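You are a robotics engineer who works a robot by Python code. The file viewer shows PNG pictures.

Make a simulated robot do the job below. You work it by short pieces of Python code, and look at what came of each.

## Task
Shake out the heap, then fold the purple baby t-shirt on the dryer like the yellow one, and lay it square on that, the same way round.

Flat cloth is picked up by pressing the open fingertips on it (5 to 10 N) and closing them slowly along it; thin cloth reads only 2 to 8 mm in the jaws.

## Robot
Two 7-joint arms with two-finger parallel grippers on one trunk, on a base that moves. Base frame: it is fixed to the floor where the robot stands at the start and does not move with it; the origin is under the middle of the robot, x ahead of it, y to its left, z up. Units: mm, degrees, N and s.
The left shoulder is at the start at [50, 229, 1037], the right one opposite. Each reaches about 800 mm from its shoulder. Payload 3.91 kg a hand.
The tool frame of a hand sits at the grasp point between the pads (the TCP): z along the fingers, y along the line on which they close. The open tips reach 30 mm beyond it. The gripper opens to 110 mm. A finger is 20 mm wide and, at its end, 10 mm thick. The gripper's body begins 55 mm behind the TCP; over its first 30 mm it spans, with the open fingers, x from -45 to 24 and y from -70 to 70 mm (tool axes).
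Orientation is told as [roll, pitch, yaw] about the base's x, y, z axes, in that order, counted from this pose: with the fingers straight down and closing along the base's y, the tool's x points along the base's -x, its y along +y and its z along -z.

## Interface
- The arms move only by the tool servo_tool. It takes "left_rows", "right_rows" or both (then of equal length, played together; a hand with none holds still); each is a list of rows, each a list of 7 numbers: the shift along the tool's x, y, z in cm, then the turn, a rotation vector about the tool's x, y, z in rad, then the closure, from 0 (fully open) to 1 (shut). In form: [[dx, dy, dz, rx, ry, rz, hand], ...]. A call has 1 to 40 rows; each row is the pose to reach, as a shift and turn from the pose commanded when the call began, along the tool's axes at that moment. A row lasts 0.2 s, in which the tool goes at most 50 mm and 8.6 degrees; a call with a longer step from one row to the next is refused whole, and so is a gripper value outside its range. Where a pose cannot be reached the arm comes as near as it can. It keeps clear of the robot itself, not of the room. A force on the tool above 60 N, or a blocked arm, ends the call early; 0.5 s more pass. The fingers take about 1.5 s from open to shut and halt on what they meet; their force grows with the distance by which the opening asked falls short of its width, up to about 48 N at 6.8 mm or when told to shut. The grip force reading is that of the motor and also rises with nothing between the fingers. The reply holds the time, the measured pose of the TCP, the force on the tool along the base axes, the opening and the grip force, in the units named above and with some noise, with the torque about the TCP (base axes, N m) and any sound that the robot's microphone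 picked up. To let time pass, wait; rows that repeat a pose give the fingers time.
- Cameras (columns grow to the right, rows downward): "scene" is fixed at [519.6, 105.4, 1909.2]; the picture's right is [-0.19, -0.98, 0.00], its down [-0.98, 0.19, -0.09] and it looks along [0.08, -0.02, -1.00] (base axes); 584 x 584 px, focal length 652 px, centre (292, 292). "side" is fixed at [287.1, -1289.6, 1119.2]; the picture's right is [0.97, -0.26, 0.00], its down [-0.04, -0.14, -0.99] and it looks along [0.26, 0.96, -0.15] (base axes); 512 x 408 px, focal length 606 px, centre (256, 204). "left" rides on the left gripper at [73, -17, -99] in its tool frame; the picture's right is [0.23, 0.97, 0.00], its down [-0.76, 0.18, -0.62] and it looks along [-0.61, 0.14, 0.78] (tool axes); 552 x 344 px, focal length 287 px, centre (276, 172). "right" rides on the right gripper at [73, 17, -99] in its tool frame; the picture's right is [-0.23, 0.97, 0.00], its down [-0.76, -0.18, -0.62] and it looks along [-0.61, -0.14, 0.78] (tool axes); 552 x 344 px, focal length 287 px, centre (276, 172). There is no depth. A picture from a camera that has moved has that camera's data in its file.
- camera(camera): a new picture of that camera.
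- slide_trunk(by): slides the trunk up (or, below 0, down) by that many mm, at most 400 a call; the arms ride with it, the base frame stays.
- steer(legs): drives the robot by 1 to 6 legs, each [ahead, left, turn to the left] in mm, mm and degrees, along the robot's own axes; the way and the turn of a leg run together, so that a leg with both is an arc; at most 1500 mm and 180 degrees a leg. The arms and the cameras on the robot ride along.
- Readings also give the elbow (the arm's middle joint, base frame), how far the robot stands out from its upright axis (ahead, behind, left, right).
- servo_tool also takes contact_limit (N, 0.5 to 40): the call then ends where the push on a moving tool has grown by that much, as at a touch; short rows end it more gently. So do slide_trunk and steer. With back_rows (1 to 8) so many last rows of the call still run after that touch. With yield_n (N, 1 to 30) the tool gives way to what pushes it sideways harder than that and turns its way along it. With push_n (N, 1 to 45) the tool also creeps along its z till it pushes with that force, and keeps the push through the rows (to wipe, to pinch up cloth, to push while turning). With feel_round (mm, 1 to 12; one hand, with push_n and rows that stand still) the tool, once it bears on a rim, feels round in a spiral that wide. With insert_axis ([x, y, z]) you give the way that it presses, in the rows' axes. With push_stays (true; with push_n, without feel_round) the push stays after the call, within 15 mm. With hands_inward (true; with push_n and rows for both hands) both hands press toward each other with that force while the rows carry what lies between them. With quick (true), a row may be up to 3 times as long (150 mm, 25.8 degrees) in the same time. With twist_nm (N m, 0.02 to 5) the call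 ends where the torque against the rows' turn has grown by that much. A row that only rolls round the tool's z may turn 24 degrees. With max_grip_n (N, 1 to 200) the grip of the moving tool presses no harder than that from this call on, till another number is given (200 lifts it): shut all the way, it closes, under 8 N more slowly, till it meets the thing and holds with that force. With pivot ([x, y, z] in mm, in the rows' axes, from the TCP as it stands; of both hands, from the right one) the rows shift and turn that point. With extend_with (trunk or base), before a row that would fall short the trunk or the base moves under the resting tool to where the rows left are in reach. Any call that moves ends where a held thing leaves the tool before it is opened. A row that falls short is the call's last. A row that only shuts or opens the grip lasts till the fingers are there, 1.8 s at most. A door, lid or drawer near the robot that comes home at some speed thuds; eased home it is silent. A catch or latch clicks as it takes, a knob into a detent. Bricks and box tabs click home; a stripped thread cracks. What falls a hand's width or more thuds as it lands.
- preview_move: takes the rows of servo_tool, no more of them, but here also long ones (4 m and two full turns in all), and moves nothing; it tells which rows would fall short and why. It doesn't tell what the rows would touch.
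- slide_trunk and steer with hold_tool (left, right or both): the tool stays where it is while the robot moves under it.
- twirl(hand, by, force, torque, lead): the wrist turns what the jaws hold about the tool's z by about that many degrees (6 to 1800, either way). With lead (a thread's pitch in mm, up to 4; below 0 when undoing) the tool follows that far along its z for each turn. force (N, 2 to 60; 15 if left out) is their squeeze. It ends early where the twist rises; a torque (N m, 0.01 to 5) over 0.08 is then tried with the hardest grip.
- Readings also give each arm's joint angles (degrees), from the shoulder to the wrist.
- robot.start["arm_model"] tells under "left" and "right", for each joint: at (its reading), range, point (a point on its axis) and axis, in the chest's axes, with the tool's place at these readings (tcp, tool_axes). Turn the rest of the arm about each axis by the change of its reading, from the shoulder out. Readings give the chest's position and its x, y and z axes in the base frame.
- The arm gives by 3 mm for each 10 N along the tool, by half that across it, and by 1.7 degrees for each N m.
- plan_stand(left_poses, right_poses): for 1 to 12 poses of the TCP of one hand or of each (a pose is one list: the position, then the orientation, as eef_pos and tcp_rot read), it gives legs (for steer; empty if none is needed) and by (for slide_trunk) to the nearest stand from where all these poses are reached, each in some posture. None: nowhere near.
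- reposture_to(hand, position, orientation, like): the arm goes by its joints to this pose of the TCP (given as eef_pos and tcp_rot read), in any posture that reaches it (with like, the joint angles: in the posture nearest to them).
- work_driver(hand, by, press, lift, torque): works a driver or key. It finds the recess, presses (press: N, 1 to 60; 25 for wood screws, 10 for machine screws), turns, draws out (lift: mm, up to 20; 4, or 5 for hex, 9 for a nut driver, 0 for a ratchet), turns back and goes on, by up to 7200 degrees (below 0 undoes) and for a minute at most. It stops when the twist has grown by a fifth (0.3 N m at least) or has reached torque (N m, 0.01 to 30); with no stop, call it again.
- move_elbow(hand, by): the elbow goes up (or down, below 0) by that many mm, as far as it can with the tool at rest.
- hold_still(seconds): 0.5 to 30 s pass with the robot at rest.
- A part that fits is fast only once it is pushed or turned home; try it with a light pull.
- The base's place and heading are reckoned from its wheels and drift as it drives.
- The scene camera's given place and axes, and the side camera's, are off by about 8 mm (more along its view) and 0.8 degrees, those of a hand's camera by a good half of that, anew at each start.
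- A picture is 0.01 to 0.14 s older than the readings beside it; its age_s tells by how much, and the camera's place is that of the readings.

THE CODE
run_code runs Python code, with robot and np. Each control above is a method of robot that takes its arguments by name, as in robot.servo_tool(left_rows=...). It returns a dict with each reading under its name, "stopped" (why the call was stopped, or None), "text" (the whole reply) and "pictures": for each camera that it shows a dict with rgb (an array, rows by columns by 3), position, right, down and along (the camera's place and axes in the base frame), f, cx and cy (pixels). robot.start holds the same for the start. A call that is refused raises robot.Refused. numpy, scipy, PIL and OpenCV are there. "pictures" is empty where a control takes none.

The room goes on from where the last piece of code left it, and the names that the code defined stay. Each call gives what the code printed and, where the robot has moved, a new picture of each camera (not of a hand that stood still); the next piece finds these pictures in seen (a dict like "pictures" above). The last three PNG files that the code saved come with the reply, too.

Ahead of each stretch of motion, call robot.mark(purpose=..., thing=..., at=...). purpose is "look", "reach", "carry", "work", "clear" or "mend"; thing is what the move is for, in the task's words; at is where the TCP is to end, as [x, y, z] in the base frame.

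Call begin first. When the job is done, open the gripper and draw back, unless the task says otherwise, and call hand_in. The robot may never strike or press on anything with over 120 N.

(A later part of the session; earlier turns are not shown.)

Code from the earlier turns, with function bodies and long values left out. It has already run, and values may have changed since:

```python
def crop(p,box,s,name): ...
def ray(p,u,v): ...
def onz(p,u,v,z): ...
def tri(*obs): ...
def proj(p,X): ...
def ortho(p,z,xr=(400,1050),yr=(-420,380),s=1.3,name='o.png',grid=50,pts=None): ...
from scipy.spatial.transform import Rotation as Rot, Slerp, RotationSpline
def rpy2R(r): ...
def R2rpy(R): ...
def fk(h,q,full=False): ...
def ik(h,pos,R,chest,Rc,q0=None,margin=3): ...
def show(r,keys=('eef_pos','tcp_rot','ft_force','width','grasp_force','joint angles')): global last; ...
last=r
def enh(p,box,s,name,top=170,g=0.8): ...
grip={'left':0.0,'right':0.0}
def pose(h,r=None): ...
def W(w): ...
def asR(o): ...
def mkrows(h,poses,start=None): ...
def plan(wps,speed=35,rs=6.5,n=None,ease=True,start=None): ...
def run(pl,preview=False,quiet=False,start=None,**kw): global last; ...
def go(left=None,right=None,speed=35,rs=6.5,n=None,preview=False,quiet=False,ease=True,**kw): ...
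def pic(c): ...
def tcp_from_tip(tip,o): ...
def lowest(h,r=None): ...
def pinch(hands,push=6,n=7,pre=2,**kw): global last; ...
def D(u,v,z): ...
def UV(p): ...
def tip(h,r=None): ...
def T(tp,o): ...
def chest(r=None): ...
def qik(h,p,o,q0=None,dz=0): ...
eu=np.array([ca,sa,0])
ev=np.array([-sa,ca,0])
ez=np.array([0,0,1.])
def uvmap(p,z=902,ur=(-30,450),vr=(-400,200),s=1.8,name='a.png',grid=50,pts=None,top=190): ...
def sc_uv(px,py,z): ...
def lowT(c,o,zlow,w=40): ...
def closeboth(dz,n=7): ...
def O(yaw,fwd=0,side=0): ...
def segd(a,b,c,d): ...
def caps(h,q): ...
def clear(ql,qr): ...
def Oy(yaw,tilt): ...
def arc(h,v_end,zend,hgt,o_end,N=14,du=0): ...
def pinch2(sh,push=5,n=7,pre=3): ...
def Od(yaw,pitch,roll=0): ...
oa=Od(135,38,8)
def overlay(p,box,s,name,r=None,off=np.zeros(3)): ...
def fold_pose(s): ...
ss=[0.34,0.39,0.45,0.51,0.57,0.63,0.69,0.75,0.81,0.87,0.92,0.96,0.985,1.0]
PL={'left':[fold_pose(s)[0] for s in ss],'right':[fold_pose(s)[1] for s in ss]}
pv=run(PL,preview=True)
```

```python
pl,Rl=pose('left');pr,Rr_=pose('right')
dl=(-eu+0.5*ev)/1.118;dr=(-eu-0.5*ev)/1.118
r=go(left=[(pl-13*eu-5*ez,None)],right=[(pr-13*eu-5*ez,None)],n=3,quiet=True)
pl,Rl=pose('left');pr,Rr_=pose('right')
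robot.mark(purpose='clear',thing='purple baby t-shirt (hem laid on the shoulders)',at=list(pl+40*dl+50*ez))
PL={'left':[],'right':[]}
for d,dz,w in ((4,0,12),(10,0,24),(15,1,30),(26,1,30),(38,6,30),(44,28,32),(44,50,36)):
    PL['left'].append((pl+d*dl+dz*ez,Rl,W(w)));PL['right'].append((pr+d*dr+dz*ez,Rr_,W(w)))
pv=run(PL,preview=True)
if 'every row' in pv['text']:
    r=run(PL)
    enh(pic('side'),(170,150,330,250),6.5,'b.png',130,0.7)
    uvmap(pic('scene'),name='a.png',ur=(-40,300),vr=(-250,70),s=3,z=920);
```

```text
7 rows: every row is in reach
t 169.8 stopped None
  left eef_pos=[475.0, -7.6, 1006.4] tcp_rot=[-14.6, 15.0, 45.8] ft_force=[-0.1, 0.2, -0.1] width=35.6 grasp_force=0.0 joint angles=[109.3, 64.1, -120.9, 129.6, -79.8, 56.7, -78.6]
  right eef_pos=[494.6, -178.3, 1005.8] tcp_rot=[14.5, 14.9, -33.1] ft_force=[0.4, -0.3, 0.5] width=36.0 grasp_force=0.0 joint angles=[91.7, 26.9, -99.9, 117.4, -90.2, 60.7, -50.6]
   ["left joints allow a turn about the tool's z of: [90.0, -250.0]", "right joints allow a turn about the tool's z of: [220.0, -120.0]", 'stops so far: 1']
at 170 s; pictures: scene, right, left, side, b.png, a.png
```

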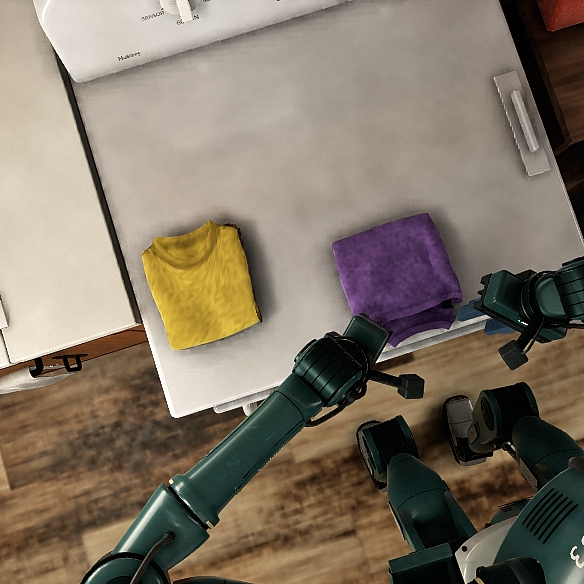

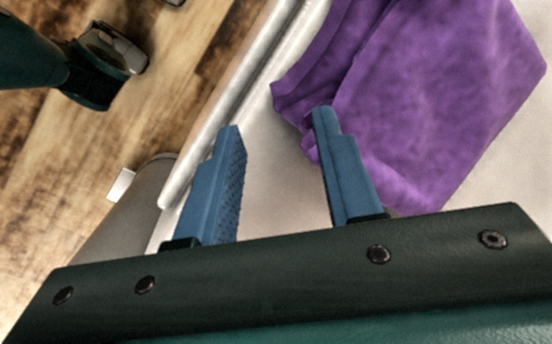

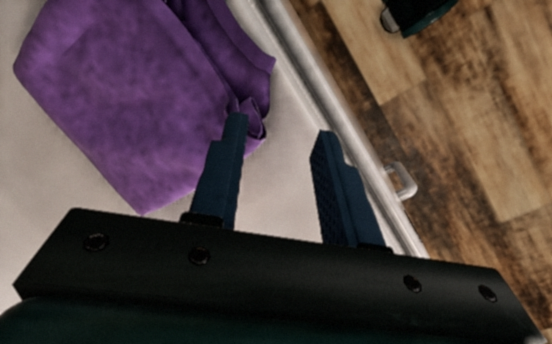

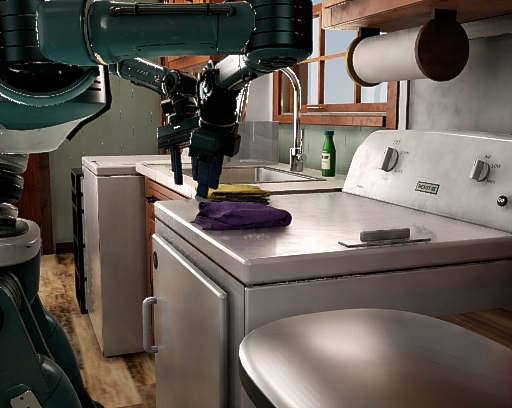

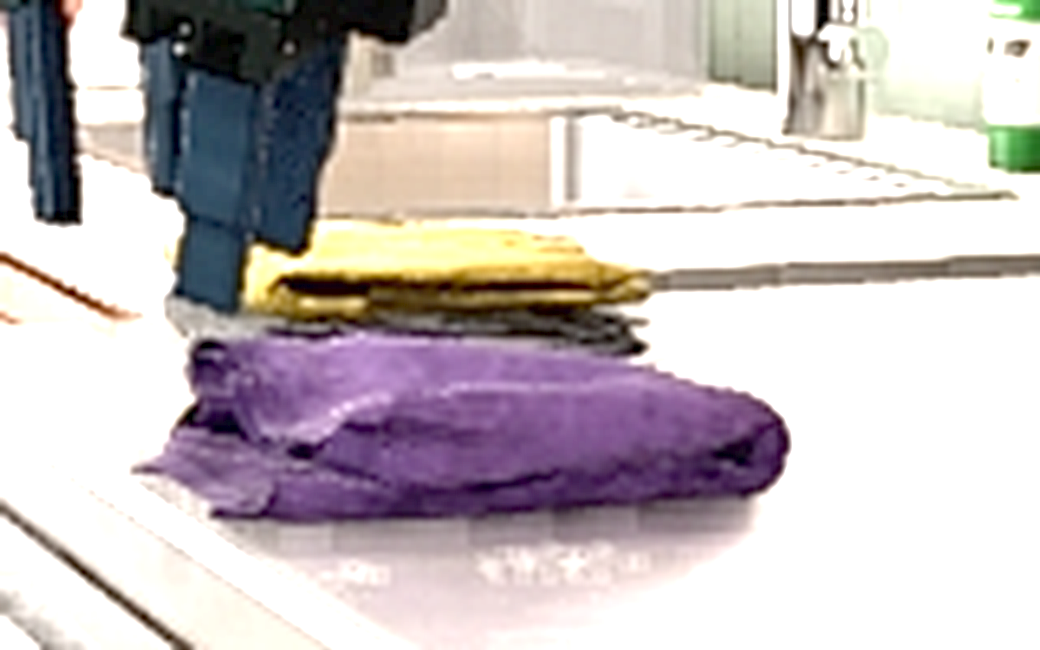

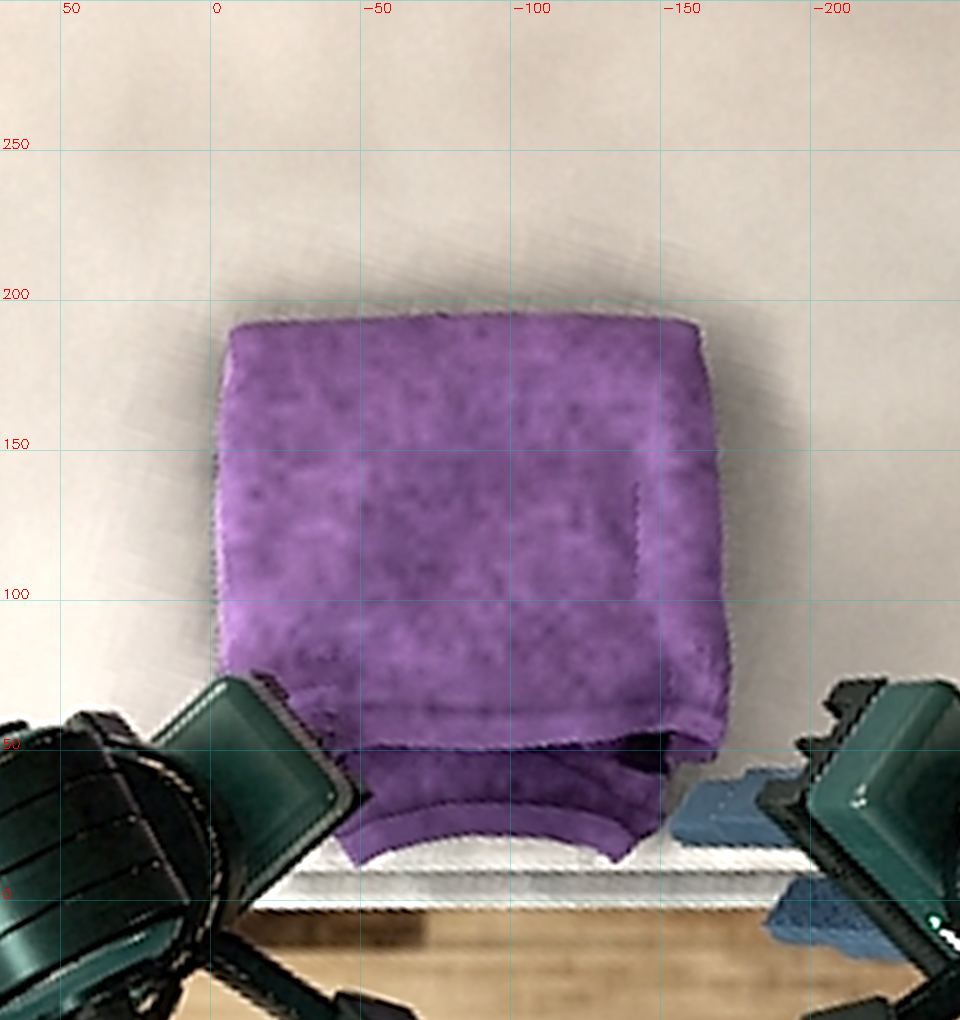

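```python
for side in (0,-15,-25):
    q=last['left_joint angles'];print('side',side)
    for u,v,z,f in ((165,-93,915,-20),(120,-93,1040,0),(150,-50,1150,15),(220,195,1150,35),(190,195,1090,50),(140,195,1020,60),(125,195,960,65)):
        o=O(90,f,side);q,e=qik('left',T(D(u,v,z),o),o,q);print(u,v,z,f,q,e)
```

```text
side 0
165 -93 915 -20 [  91.   12. -117.   58.  -60.   83.  -50.] 0.0
120 -93 1040 0 [ 113.   27. -114.   98.  -71.   75.  -24.] 0.0
150 -50 1150 15 [ 125.   36. -111.  102.  -76.   79.  -26.] 0.0
220 195 1150 35 [ 126.   70. -116.  100.  -95.   66.  -57.] 0.0
190 195 1090 50 [ 119.   85. -120.  119. -124.   50.  -40.] 0.0
140 195 1020 60 [ 125.   98. -144.  129. -161.   39.  -21.] 1.6
125 195 960 65 [ 119.  103. -144.  126. -161.   27.  -26.] 39.0
side -15
165 -93 915 -20 [  90.   21. -114.   63.  -54.   75.  -54.] 0.0
120 -93 1040 0 [ 110.   37. -112.  102.  -68.   65.  -31.] 0.0
150 -50 1150 15 [ 122.   46. -108.  105.  -72.   69.  -34.] 0.0
220 195 1150 35 [ 120.   74. -109.   94.  -78.   61.  -75.] 0.0
190 195 1090 50 [ 114.   89. -115.  112.  -96.   38.  -70.] 0.0
140 195 1020 60 [ 117.  102. -134.  121. -125.   18.  -58.] 0.0
125 195 960 65 [ 115.  102. -144.  118. -161.    6.  -29.] 15.3
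side -25
165 -93 915 -20 [  87.   27. -111.   65.  -49.   70.  -58.] 0.0
120 -93 1040 0 [ 106.   44. -110.  104.  -65.   59.  -37.] 0.0
150 -50 1150 15 [ 118.   52. -105.  106.  -68.   64.  -40.] 0.0
220 195 1150 35 [ 113.   75. -104.   88.  -66.   61.  -87.] 0.0
190 195 1090 50 [ 107.   89. -109.  105.  -71.   36.  -95.] 0.0
140 195 1020 60 [ 109.  100. -127.  114.  -62.   15. -119.] 0.0
125 195 960 65 [ 115.  101. -144.  112.  -20.    7. -169.] 12.7
at 170 s; pictures: none, as the robot has not moved
```

```python
c0,Rc0=chest()
def qik2(h,p,o,q0,shift):
    q,e=ik(h,p,asR(o),c0+shift,Rc0,q0);return q.round(),round(e,1)
for du,dv,dz in ((0,0,0),(-80,0,0),(-80,150,0),(-100,260,0)):
    q=[126,50,-116,100,-95,66,-57];print(du,dv,dz)
    for u,v,z,f in ((250,195,1150,35),(200,195,1090,50),(140,195,1020,55),(125,195,960,55),(125,195,960,65),(70,195,975,60)):
        o=O(90,f,0);q,e=qik2('left',T(D(u,v,z),o),o,q,du*eu+dv*ev+dz*ez);print('  ',u,v,z,f,q,e)
```

```text
0 0 0
   250 195 1150 35 [ 125.   64. -118.   93.  -93.   63.  -59.] 0.0
   200 195 1090 50 [ 119.   83. -121.  117. -124.   48.  -40.] 0.0
   140 195 1020 55 [ 114.   95. -131.  128. -152.   41.  -25.] 0.0
   125 195 960 55 [ 117.   95. -144.  126. -161.   35.  -18.] 12.2
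   125 195 960 65 [ 119.  103. -144.  126. -161.   27.  -26.] 39.0
   70 195 975 60 [ 120.  118. -144.  136. -161.   34.  -37.] 11.6
-80 0 0
   250 195 1150 35 [ 115.   51. -114.   70.  -86.   59.  -69.] 0.0
   200 195 1090 50 [ 109.   69. -114.   99. -118.   43.  -43.] 0.0
   140 195 1020 55 [  99.   80. -115.  113. -148.   37.  -22.] 0.0
   125 195 960 55 [  59.   79.  -83.  112. -161.   36.  -16.] 0.0
   125 195 960 65 [  -5.   51.   -3.  112. -161.   38.  -55.] 0.0
   70 195 975 60 [ -19.   55.    9.  124. -156.   44.  -54.] 0.0
-80 150 0
   250 195 1150 35 [ 116.   37. -114.   77.  -92.   60.  -46.] 0.0
   200 195 1090 50 [ 108.   51. -113.  106. -130.   55.  -16.] 0.0
   140 195 1020 55 [  97.   58. -115.  120. -156.   59.    2.] 0.0
   125 195 960 55 [  85.   57. -110.  118. -161.   59.    2.] 12.4
   125 195 960 65 [ 110.   38. -144.  118. -161.   63.   32.] 44.5
   70 195 975 60 [ 114.   46. -144.  130. -161.   66.   28.] 33.5
-100 260 0
   250 195 1150 35 [ 113.   20. -112.   66.  -91.   62.  -40.] 0.0
   200 195 1090 50 [ 108.   31. -113.   97. -128.   59.   -6.] 0.0
   140 195 1020 55 [  99.   35. -116.  112. -151.   67.   12.] 0.0
   125 195 960 55 [  91.   33. -119.  111. -160.   68.   18.] 0.0
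   125 195 960 65 [ 106.   15. -144.  110. -161.   70.   47.] 13.2
   70 195 975 60 [ 110.   19. -144.  123. -161.   74.   48.] 1.3
at 170 s; pictures: none, as the robot has not moved
```

```python
for side in (-20,):
    q=last['left_joint angles'];print('side',side)
    for u,v,z,f in ((165,-93,915,-20),(120,-93,1040,0),(150,-50,1150,15),(250,195,1150,35),(190,195,1090,45),(140,195,1020,48),(125,195,955,48),(85,205,985,48),(60,215,1030,35)):
        o=O(90,f,side);q,e=qik('left',T(D(u,v,z),o),o,q);print(u,v,z,f,q,e)
op=O(90,-20,-20)
orr=O(-20,10,10)
wl=[(T(D(70,-50,1010),O(70,0,-20)),O(70,0,-20),W(44)),(T(D(170,-92,975),op),op,W(46))]
wr=[(T(D(20,-230,1020),O(-35,15,18)),O(-35,15,18)),(T(D(30,-330,1060),orr),orr)]
PL=plan({'left':wl,'right':wr})
ql=last['left_joint angles'];qr=last['right_joint angles']
for a,b in list(zip(PL['left'],PL['right']))[1::2]:
    ql,e1=qik('left',a[0],a[1],ql);qr,e2=qik('right',b[0],b[1],qr);print(e1,e2,clear(ql,qr))
pv=run(PL,preview=True)
```

```text
side -20
165 -93 915 -20 [  89.   24. -112.   64.  -51.   73.  -56.] 0.0
120 -93 1040 0 [ 108.   41. -111.  103.  -67.   62.  -33.] 0.0
150 -50 1150 15 [ 120.   49. -106.  105.  -70.   67.  -37.] 0.0
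250 195 1150 35 [ 114.   69. -105.   83.  -70.   60.  -84.] 0.0
190 195 1090 45 [ 110.   87. -109.  106.  -81.   42.  -81.] 0.0
140 195 1020 48 [ 104.   97. -116.  115.  -89.   29.  -83.] 0.0
125 195 955 48 [  98.   95. -124.  114.  -93.   16.  -83.] 0.0
85 205 985 48 [  99.  106. -118.  121.  -88.   24.  -91.] 0.0
60 215 1030 35 [ 101.  108. -105.  121.  -81.   51.  -86.] 0.0
0.0 0.0 [(82, 'cam', 'cam'), (102, 'body', 'body')]
0.0 0.0 [(90, 'cam', 'body'), (104, 'cam', 'cam')]
0.0 0.0 [(99, 'cam', 'body'), (140, 'cam', 'hand')]
0.0 0.0 [(127, 'cam', 'body'), (171, 'hand', 'body')]
0.0 0.0 [(186, 'cam', 'body'), (208, 'body', 'body')]
0.0 0.0 [(211, 'cam', 'body'), (218, 'body', 'body')]
12 rows: every row is in reach
at 170 s; pictures: scene, side
```

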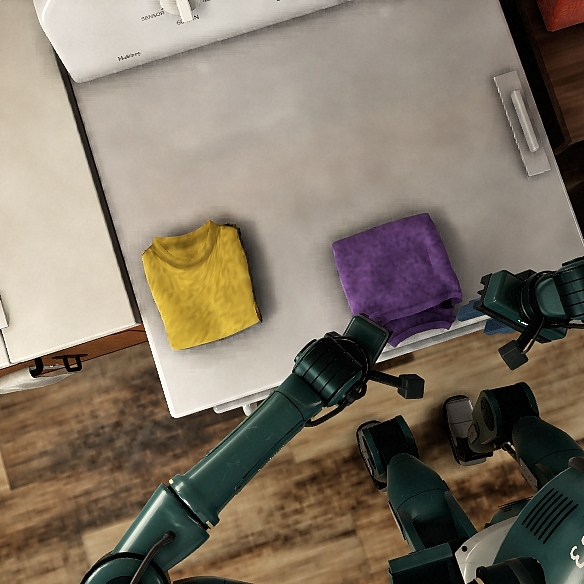

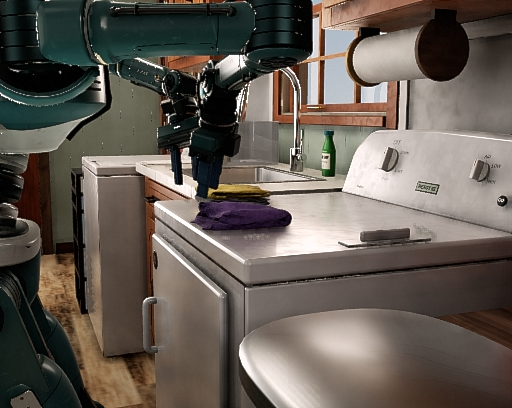

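```python
orr=O(-30,12,12)
wr=[(T(D(-20,-230,1005),O(-38,15,16)),O(-38,15,16)),(T(D(-60,-350,1040),orr),orr)]
PL=plan({'left':wl,'right':wr})
pv=run(PL,preview=True)
if 'every row' in pv['text']:
    robot.mark(purpose='reach',thing='purple baby t-shirt (folded)',at=list(T(D(168,-92,915),op)))
    r=run(PL)
    uvmap(pic('left'),z=918,ur=(0,240),vr=(-200,40),s=3.5,name='b.png',grid=20)
    uvmap(pic('scene'),name='a.png',ur=(-40,300),vr=(-250,70),s=3,z=920)
    overlay(pic('scene'),(310,170,470,290),6,'c.png',off=12*eu+8*ev)
```

```text
12 rows: right hand would fall short: row 9, 10, 11, 12 (row 9: joint 4 at its end (1 is at the shoulder); short by 18.0 mm and 1.0 degrees; the last pose is in reach with the trunk moved by -100.0 mm; with extend_with the robot looks for a place from which the rows are in reach)
at 170 s; pictures: scene, side
```

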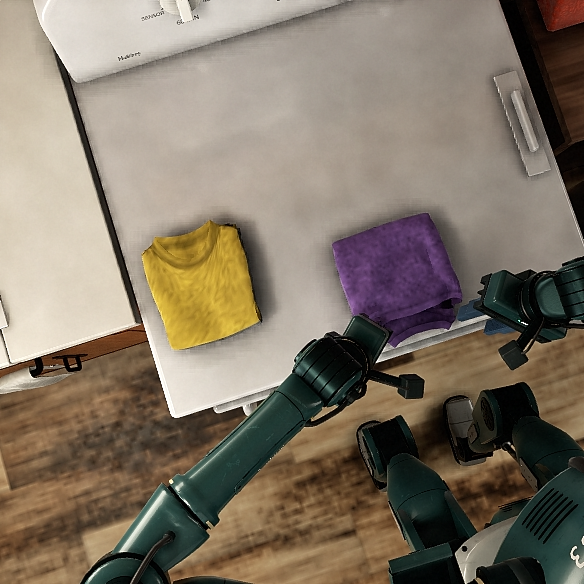

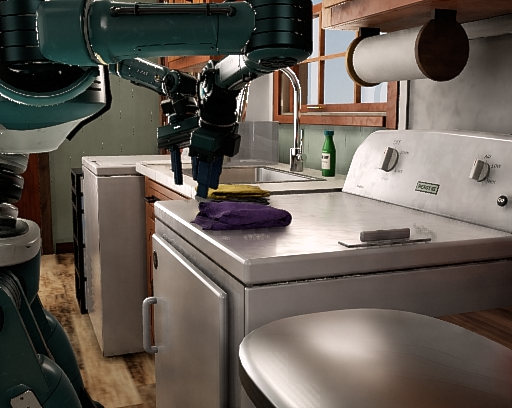

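```python
orr=O(-30,-3,12)
wr=[(T(D(-20,-230,1005),O(-38,8,16)),O(-38,8,16)),(T(D(-45,-330,1040),orr),orr)]
PL=plan({'left':wl,'right':wr})
pv=run(PL,preview=True)
if 'every row' in pv['text']:
    robot.mark(purpose='reach',thing='purple baby t-shirt (folded)',at=list(T(D(168,-92,915),op)))
    r=run(PL)
    uvmap(pic('left'),z=918,ur=(0,240),vr=(-200,40),s=3.5,name='b.png',grid=20)
    uvmap(pic('scene'),name='a.png',ur=(-40,300),vr=(-250,70),s=3,z=920)
    overlay(pic('scene'),(310,170,470,290),6,'c.png',off=12*eu+8*ev)
```

```text
12 rows: every row is in reach
t 172.6 stopped None
  left eef_pos=[659.8, -63.3, 996.8] tcp_rot=[21.6, 18.8, 103.5] ft_force=[-0.2, 0.0, 0.0] width=45.6 grasp_force=0.1 joint angles=[95.6, 24.7, -113.4, 65.9, -47.2, 76.9, -54.4]
  right eef_pos=[468.8, -337.4, 1063.9] tcp_rot=[9.1, 8.6, -22.9] ft_force=[0.5, 0.1, 0.0] width=36.0 grasp_force=0.1 joint angles=[102.7, 55.9, -98.5, 135.1, -77.8, 75.3, -74.1]
   ["left joints allow a turn about the tool's z of: [120.0, -240.0]", "right joints allow a turn about the tool's z of: [250.0, -100.0]", 'stops so far: 1']
at 173 s; pictures: scene, right, left, side, b.png, a.png, c.png
```

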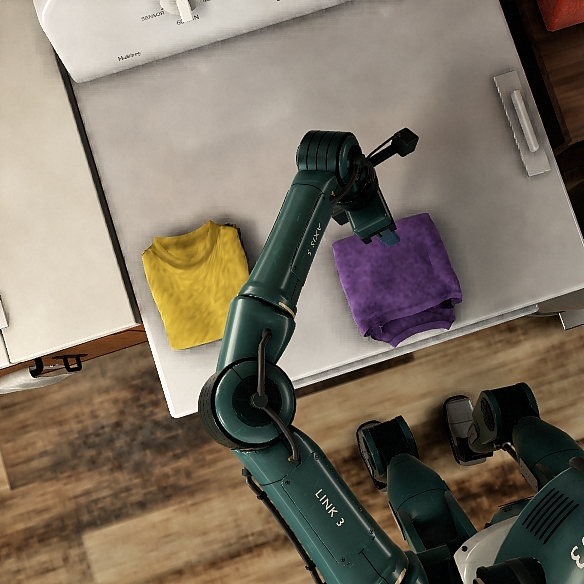

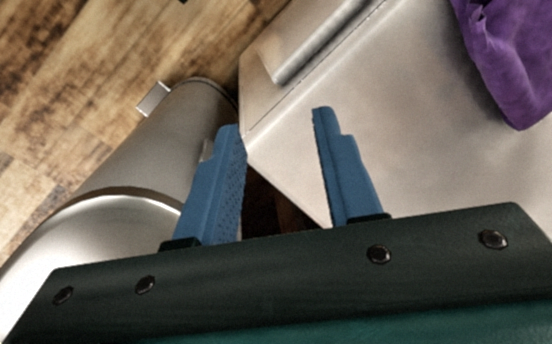

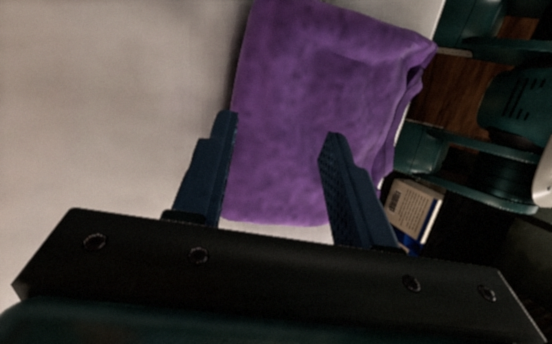

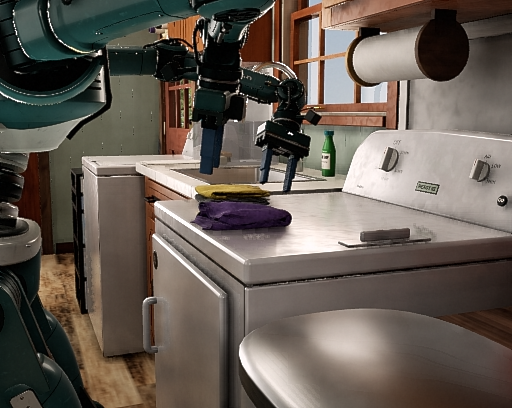

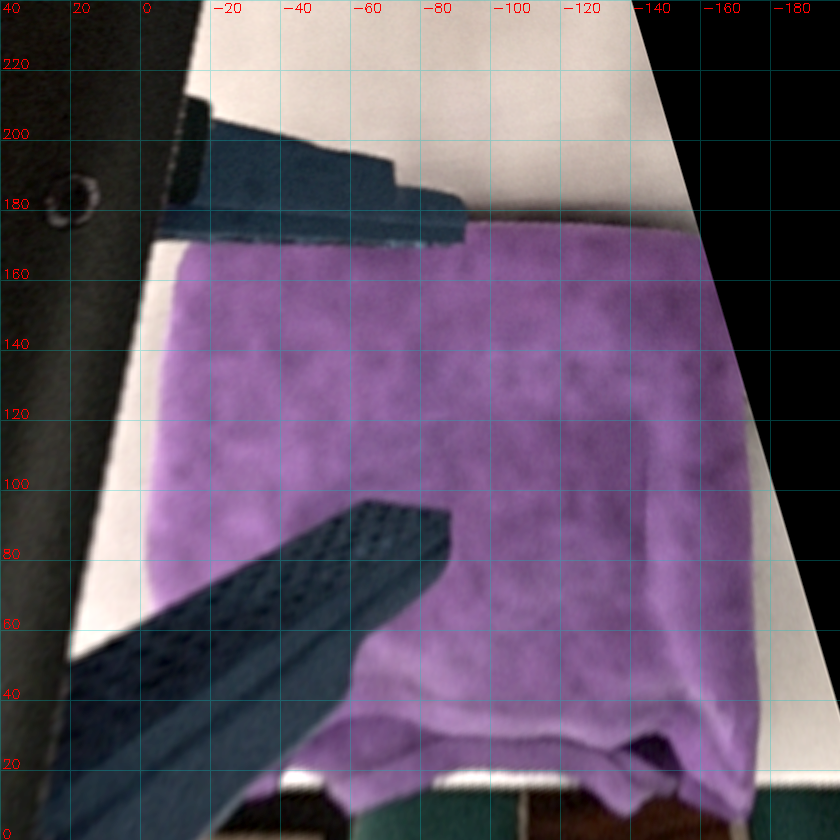

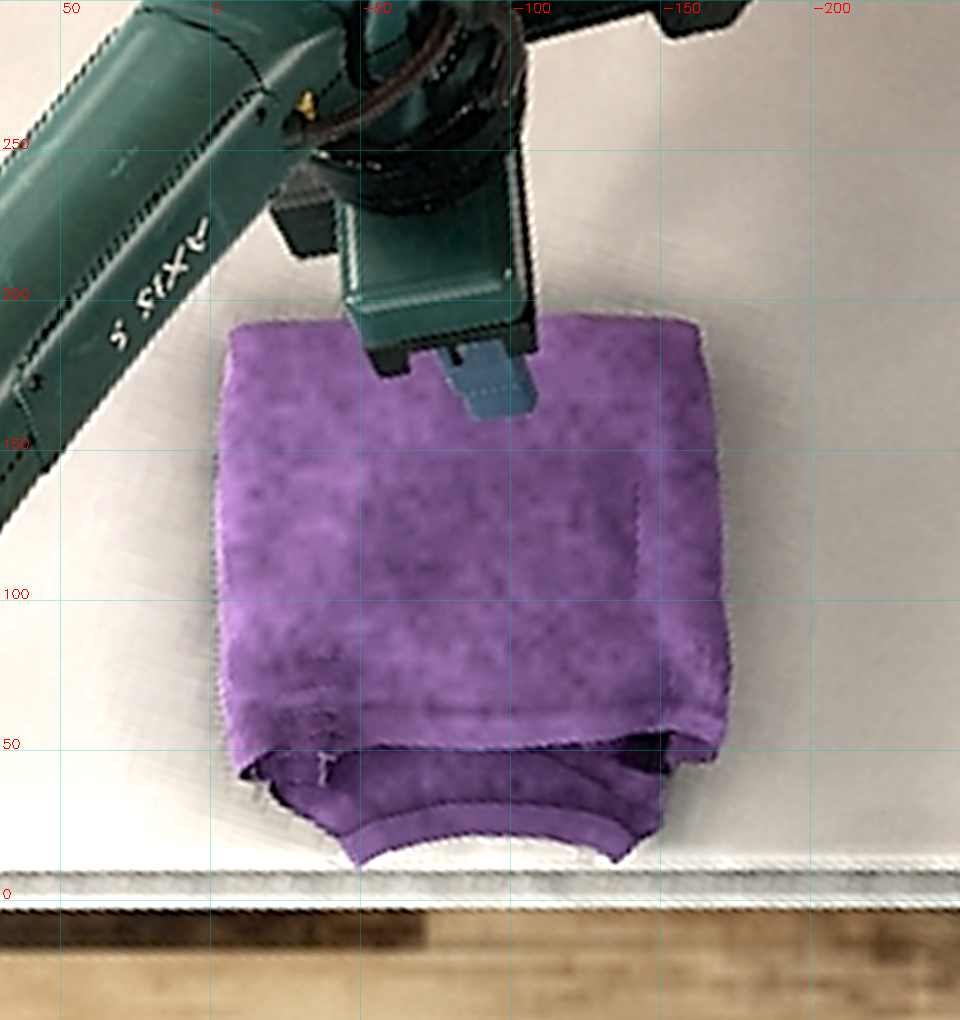

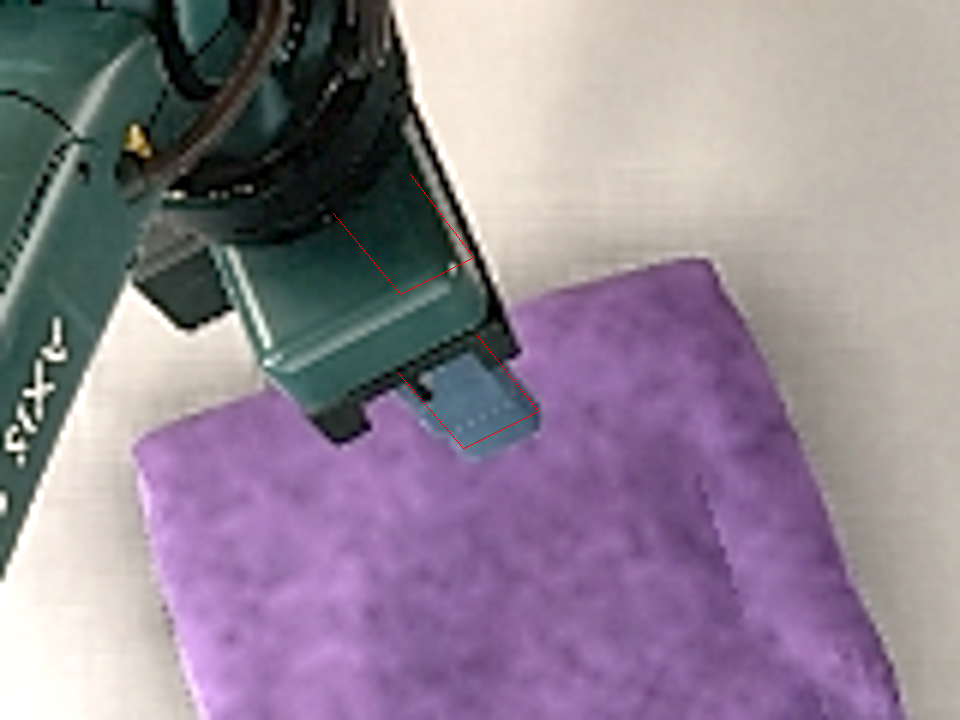

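```python
op=O(90,-20,-20);R=asR(op)
def poseLow(u_far,v,zlow,w):
    R=asR(op);p=np.zeros(3)
    e=R@np.array([0,-w/2,30])      # far finger's inner tip edge (tool +y points toward the robot)
    p=D(u_far,v,0)-e;lo=min((R@np.array([sx*10,sy*(w/2+t),30]))[2] for sx in(-1,1) for sy in (-1,1) for t in (0,8))
    p[2]=zlow-lo;return p
print(R[:,1]@eu)
r=go(left=[(poseLow(185,-94,930,46),op),(poseLow(185,-94,908,46),op)],speed=18,quiet=True)
r=go(left=[(poseLow(185,-94,894,46),op)],speed=3,ease=False,contact_limit=4)
print(lowest('left'))
enh(pic('left'),(130,20,450,250),3,'b.png',130)
enh(pic('side'),(170,150,330,250),6.5,'a.png',130,0.7)
```

```text
-0.9396926207859081
t 175.4 stopped stopped in row 5 (left hand): the force on the tool changed by as much as was asked; the commanded pose now lies on the row's line, as far along as the tool got
  left eef_pos=[654.1, -63.0, 938.9] tcp_rot=[21.0, 18.7, 103.6] ft_force=[-0.2, 0.0, 0.2] width=45.6 grasp_force=0.0 joint angles=[89.5, 24.1, -114.2, 64.7, -50.0, 71.8, -56.3]
  right eef_pos=[468.6, -337.8, 1063.9] tcp_rot=[9.1, 8.6, -23.0] ft_force=[0.0, -0.3, 0.4] width=36.0 grasp_force=0.1 joint angles=[102.7, 56.0, -98.5, 135.1, -77.7, 75.4, -74.1]
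   ["left joints allow a turn about the tool's z of: [120.0, -240.0]", 'stops so far: 1', "stopped in row 5 (left hand): the force on the tool changed by as much as was asked; the commanded pose now lies on the row's line, as far along as the tool got"]
898.7099068469814
at 175 s; pictures: scene, left, side, b.png, a.png
```

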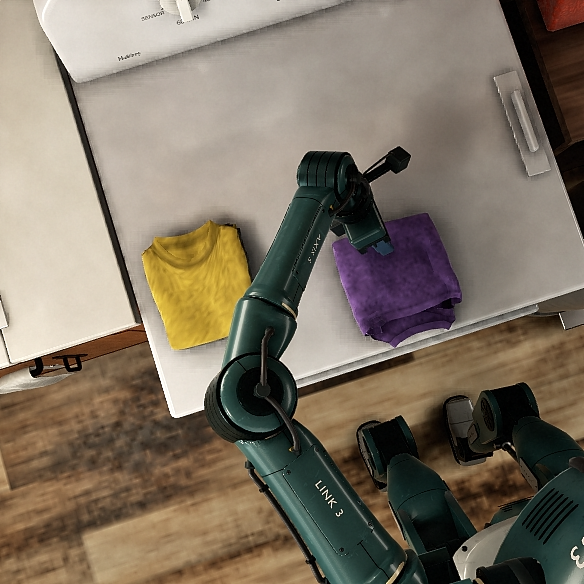

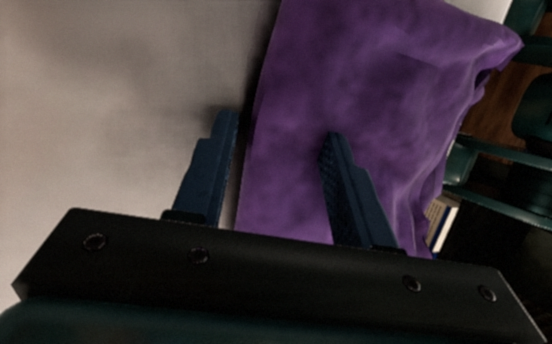

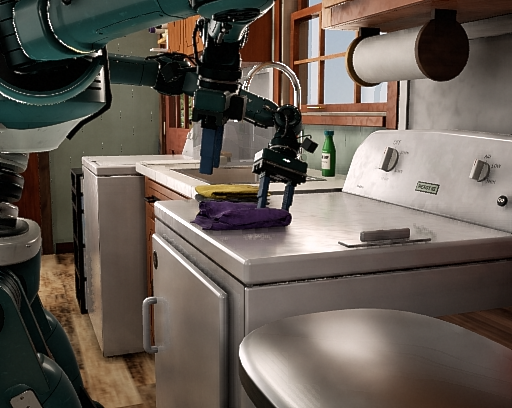

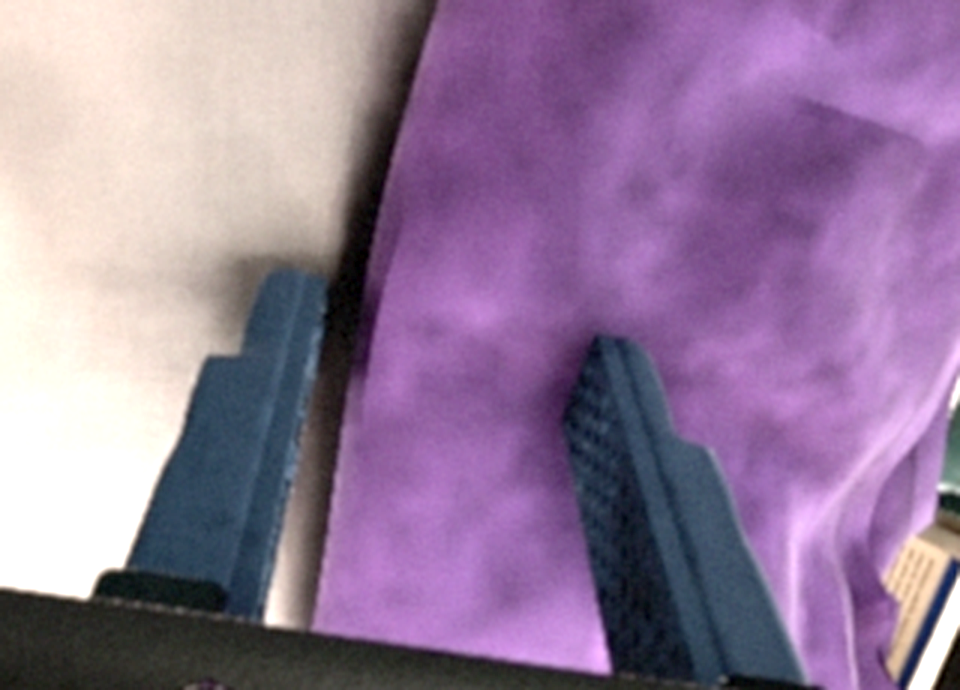

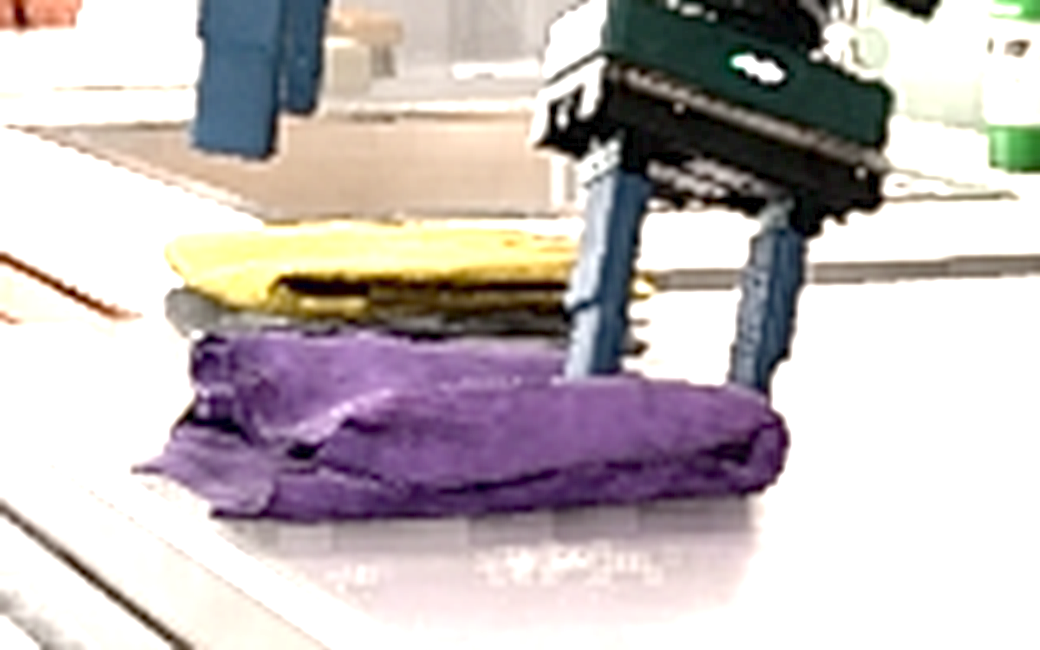

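```python
p,R=pose('left');w=last['left_width']
piv=p+R@np.array([0,-(w/2+4),30])
PL={'left':[]}
for a in (3,6,8,10,12,14):
    Q=Rot.from_rotvec(-np.radians(a)*ev).as_matrix()
    PL['left'].append((piv+Q@(p-piv)+0.8*ez,Q@R,grip['left']))
robot.mark(purpose='work',thing='purple baby t-shirt (grip the folded shirt at its fold)',at=[float(x) for x in T(D(145,-93,912),O(90,-10,-20))])
r=run(PL,contact_limit=3)
p,R=pose('left')
print('near tip',UV(p+R@np.array([0,w/2,30])),'far tip',UV(p+R@np.array([0,-w/2,30])),'fwd',np.degrees(np.arctan2(R[:,2]@eu,-R[2,2])))
enh(pic('left'),(130,20,450,250),3,'b.png',130)
enh(pic('side'),(170,150,330,250),6.5,'a.png',130,0.7)
```

```text
t 177.6 stopped None
  left eef_pos=[646.4, -64.6, 934.1] tcp_rot=[6.5, 20.0, 98.7] ft_force=[0.2, 0.2, 3.1] width=45.6 grasp_force=0.1 joint angles=[93.6, 30.4, -117.5, 81.6, -61.5, 54.9, -49.0]
  right eef_pos=[468.6, -337.8, 1064.0] tcp_rot=[9.1, 8.6, -23.0] ft_force=[0.2, -0.4, 0.3] width=36.0 grasp_force=0.1 joint angles=[102.7, 56.0, -98.5, 135.1, -77.7, 75.4, -74.1]
   ["left joints allow a turn about the tool's z of: [120.0, -240.0]", 'stops so far: 1']
near tip [139.3 -94.1 908.5] far tip [184.6 -94.1 903.7] fwd -6.117967358165486
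at 178 s; pictures: scene, left, side, b.png, a.png
```

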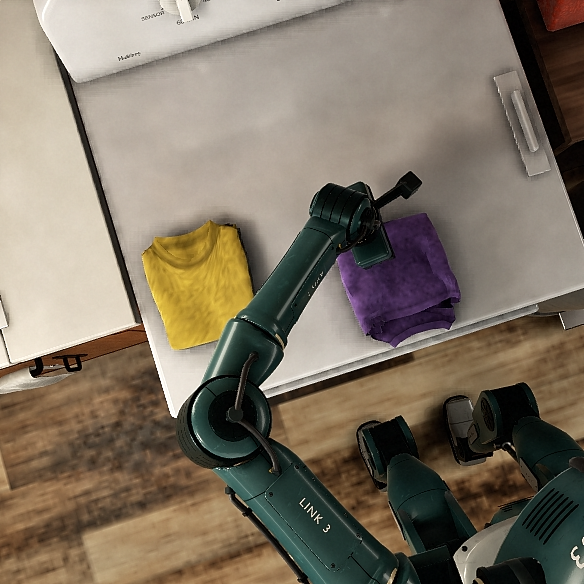

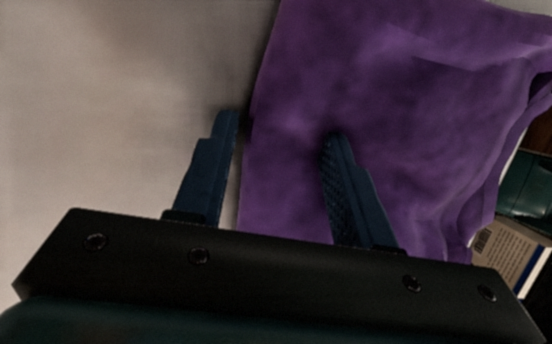

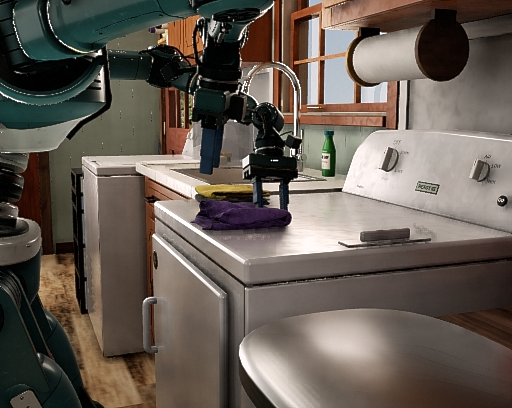

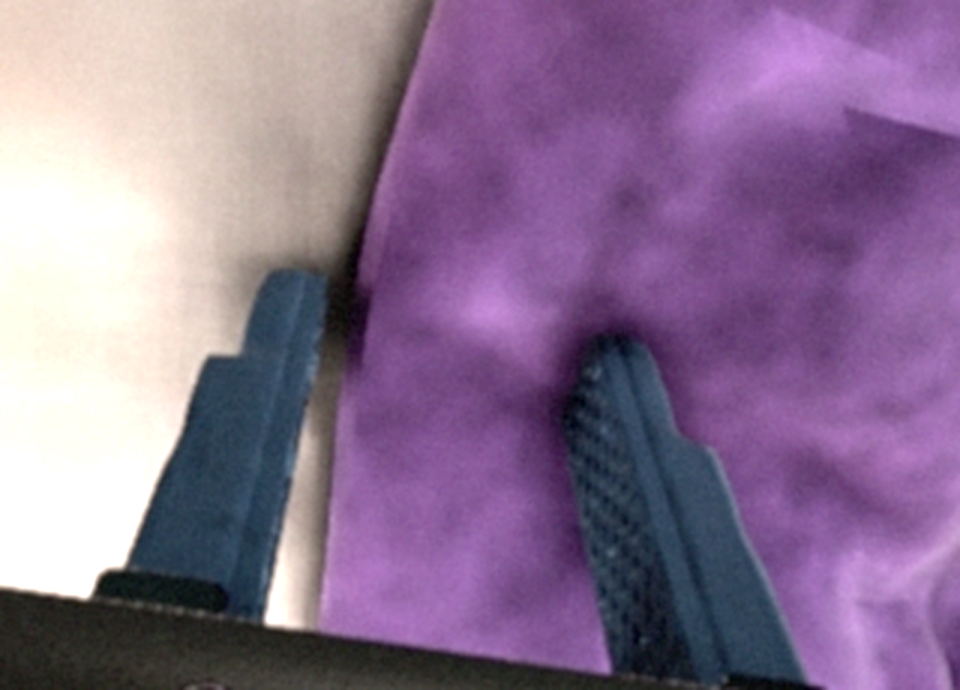

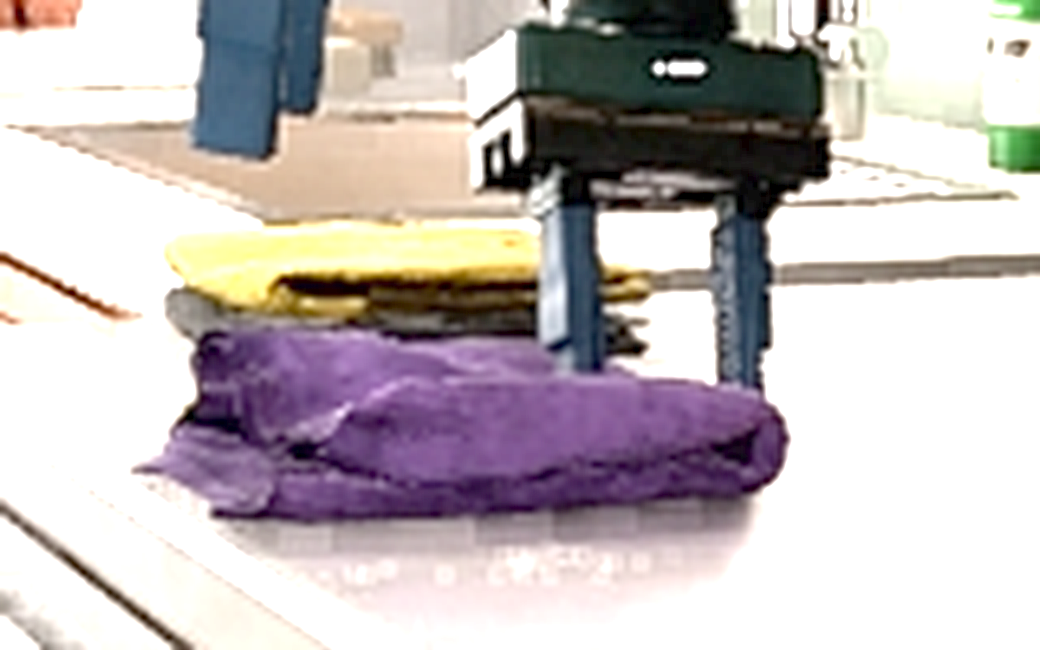

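```python
r=pinch2({'left':16},push=5,pre=1,n=8)
print(lowest('left'),UV(tip('left')))
enh(pic('left'),(130,20,450,250),3,'b.png',130)
enh(pic('side'),(170,150,330,250),6.5,'a.png',130,0.7)
uvmap(pic('scene'),name='c.png',ur=(-40,300),vr=(-250,70),s=3,z=920);
```

```text
t 180.1 stopped None
  left eef_pos=[630.6, -67.3, 935.5] tcp_rot=[6.3, 19.9, 98.7] ft_force=[0.6, -0.1, 4.7] width=4.2 grasp_force=47.7 joint angles=[94.8, 32.0, -118.4, 86.5, -63.3, 53.0, -45.8]
  right eef_pos=[468.5, -337.9, 1064.0] tcp_rot=[9.1, 8.6, -23.0] ft_force=[0.2, -0.3, 0.4] width=36.0 grasp_force=0.1 joint angles=[102.7, 56.0, -98.5, 135.1, -77.7, 75.4, -74.1]
   ["left joints allow a turn about the tool's z of: [130.0, -230.0]", 'stops so far: 1']
903.0157770586461 [146.6 -93.3 912.1]
at 180 s; pictures: scene, left, side, b.png, a.png, c.png
```

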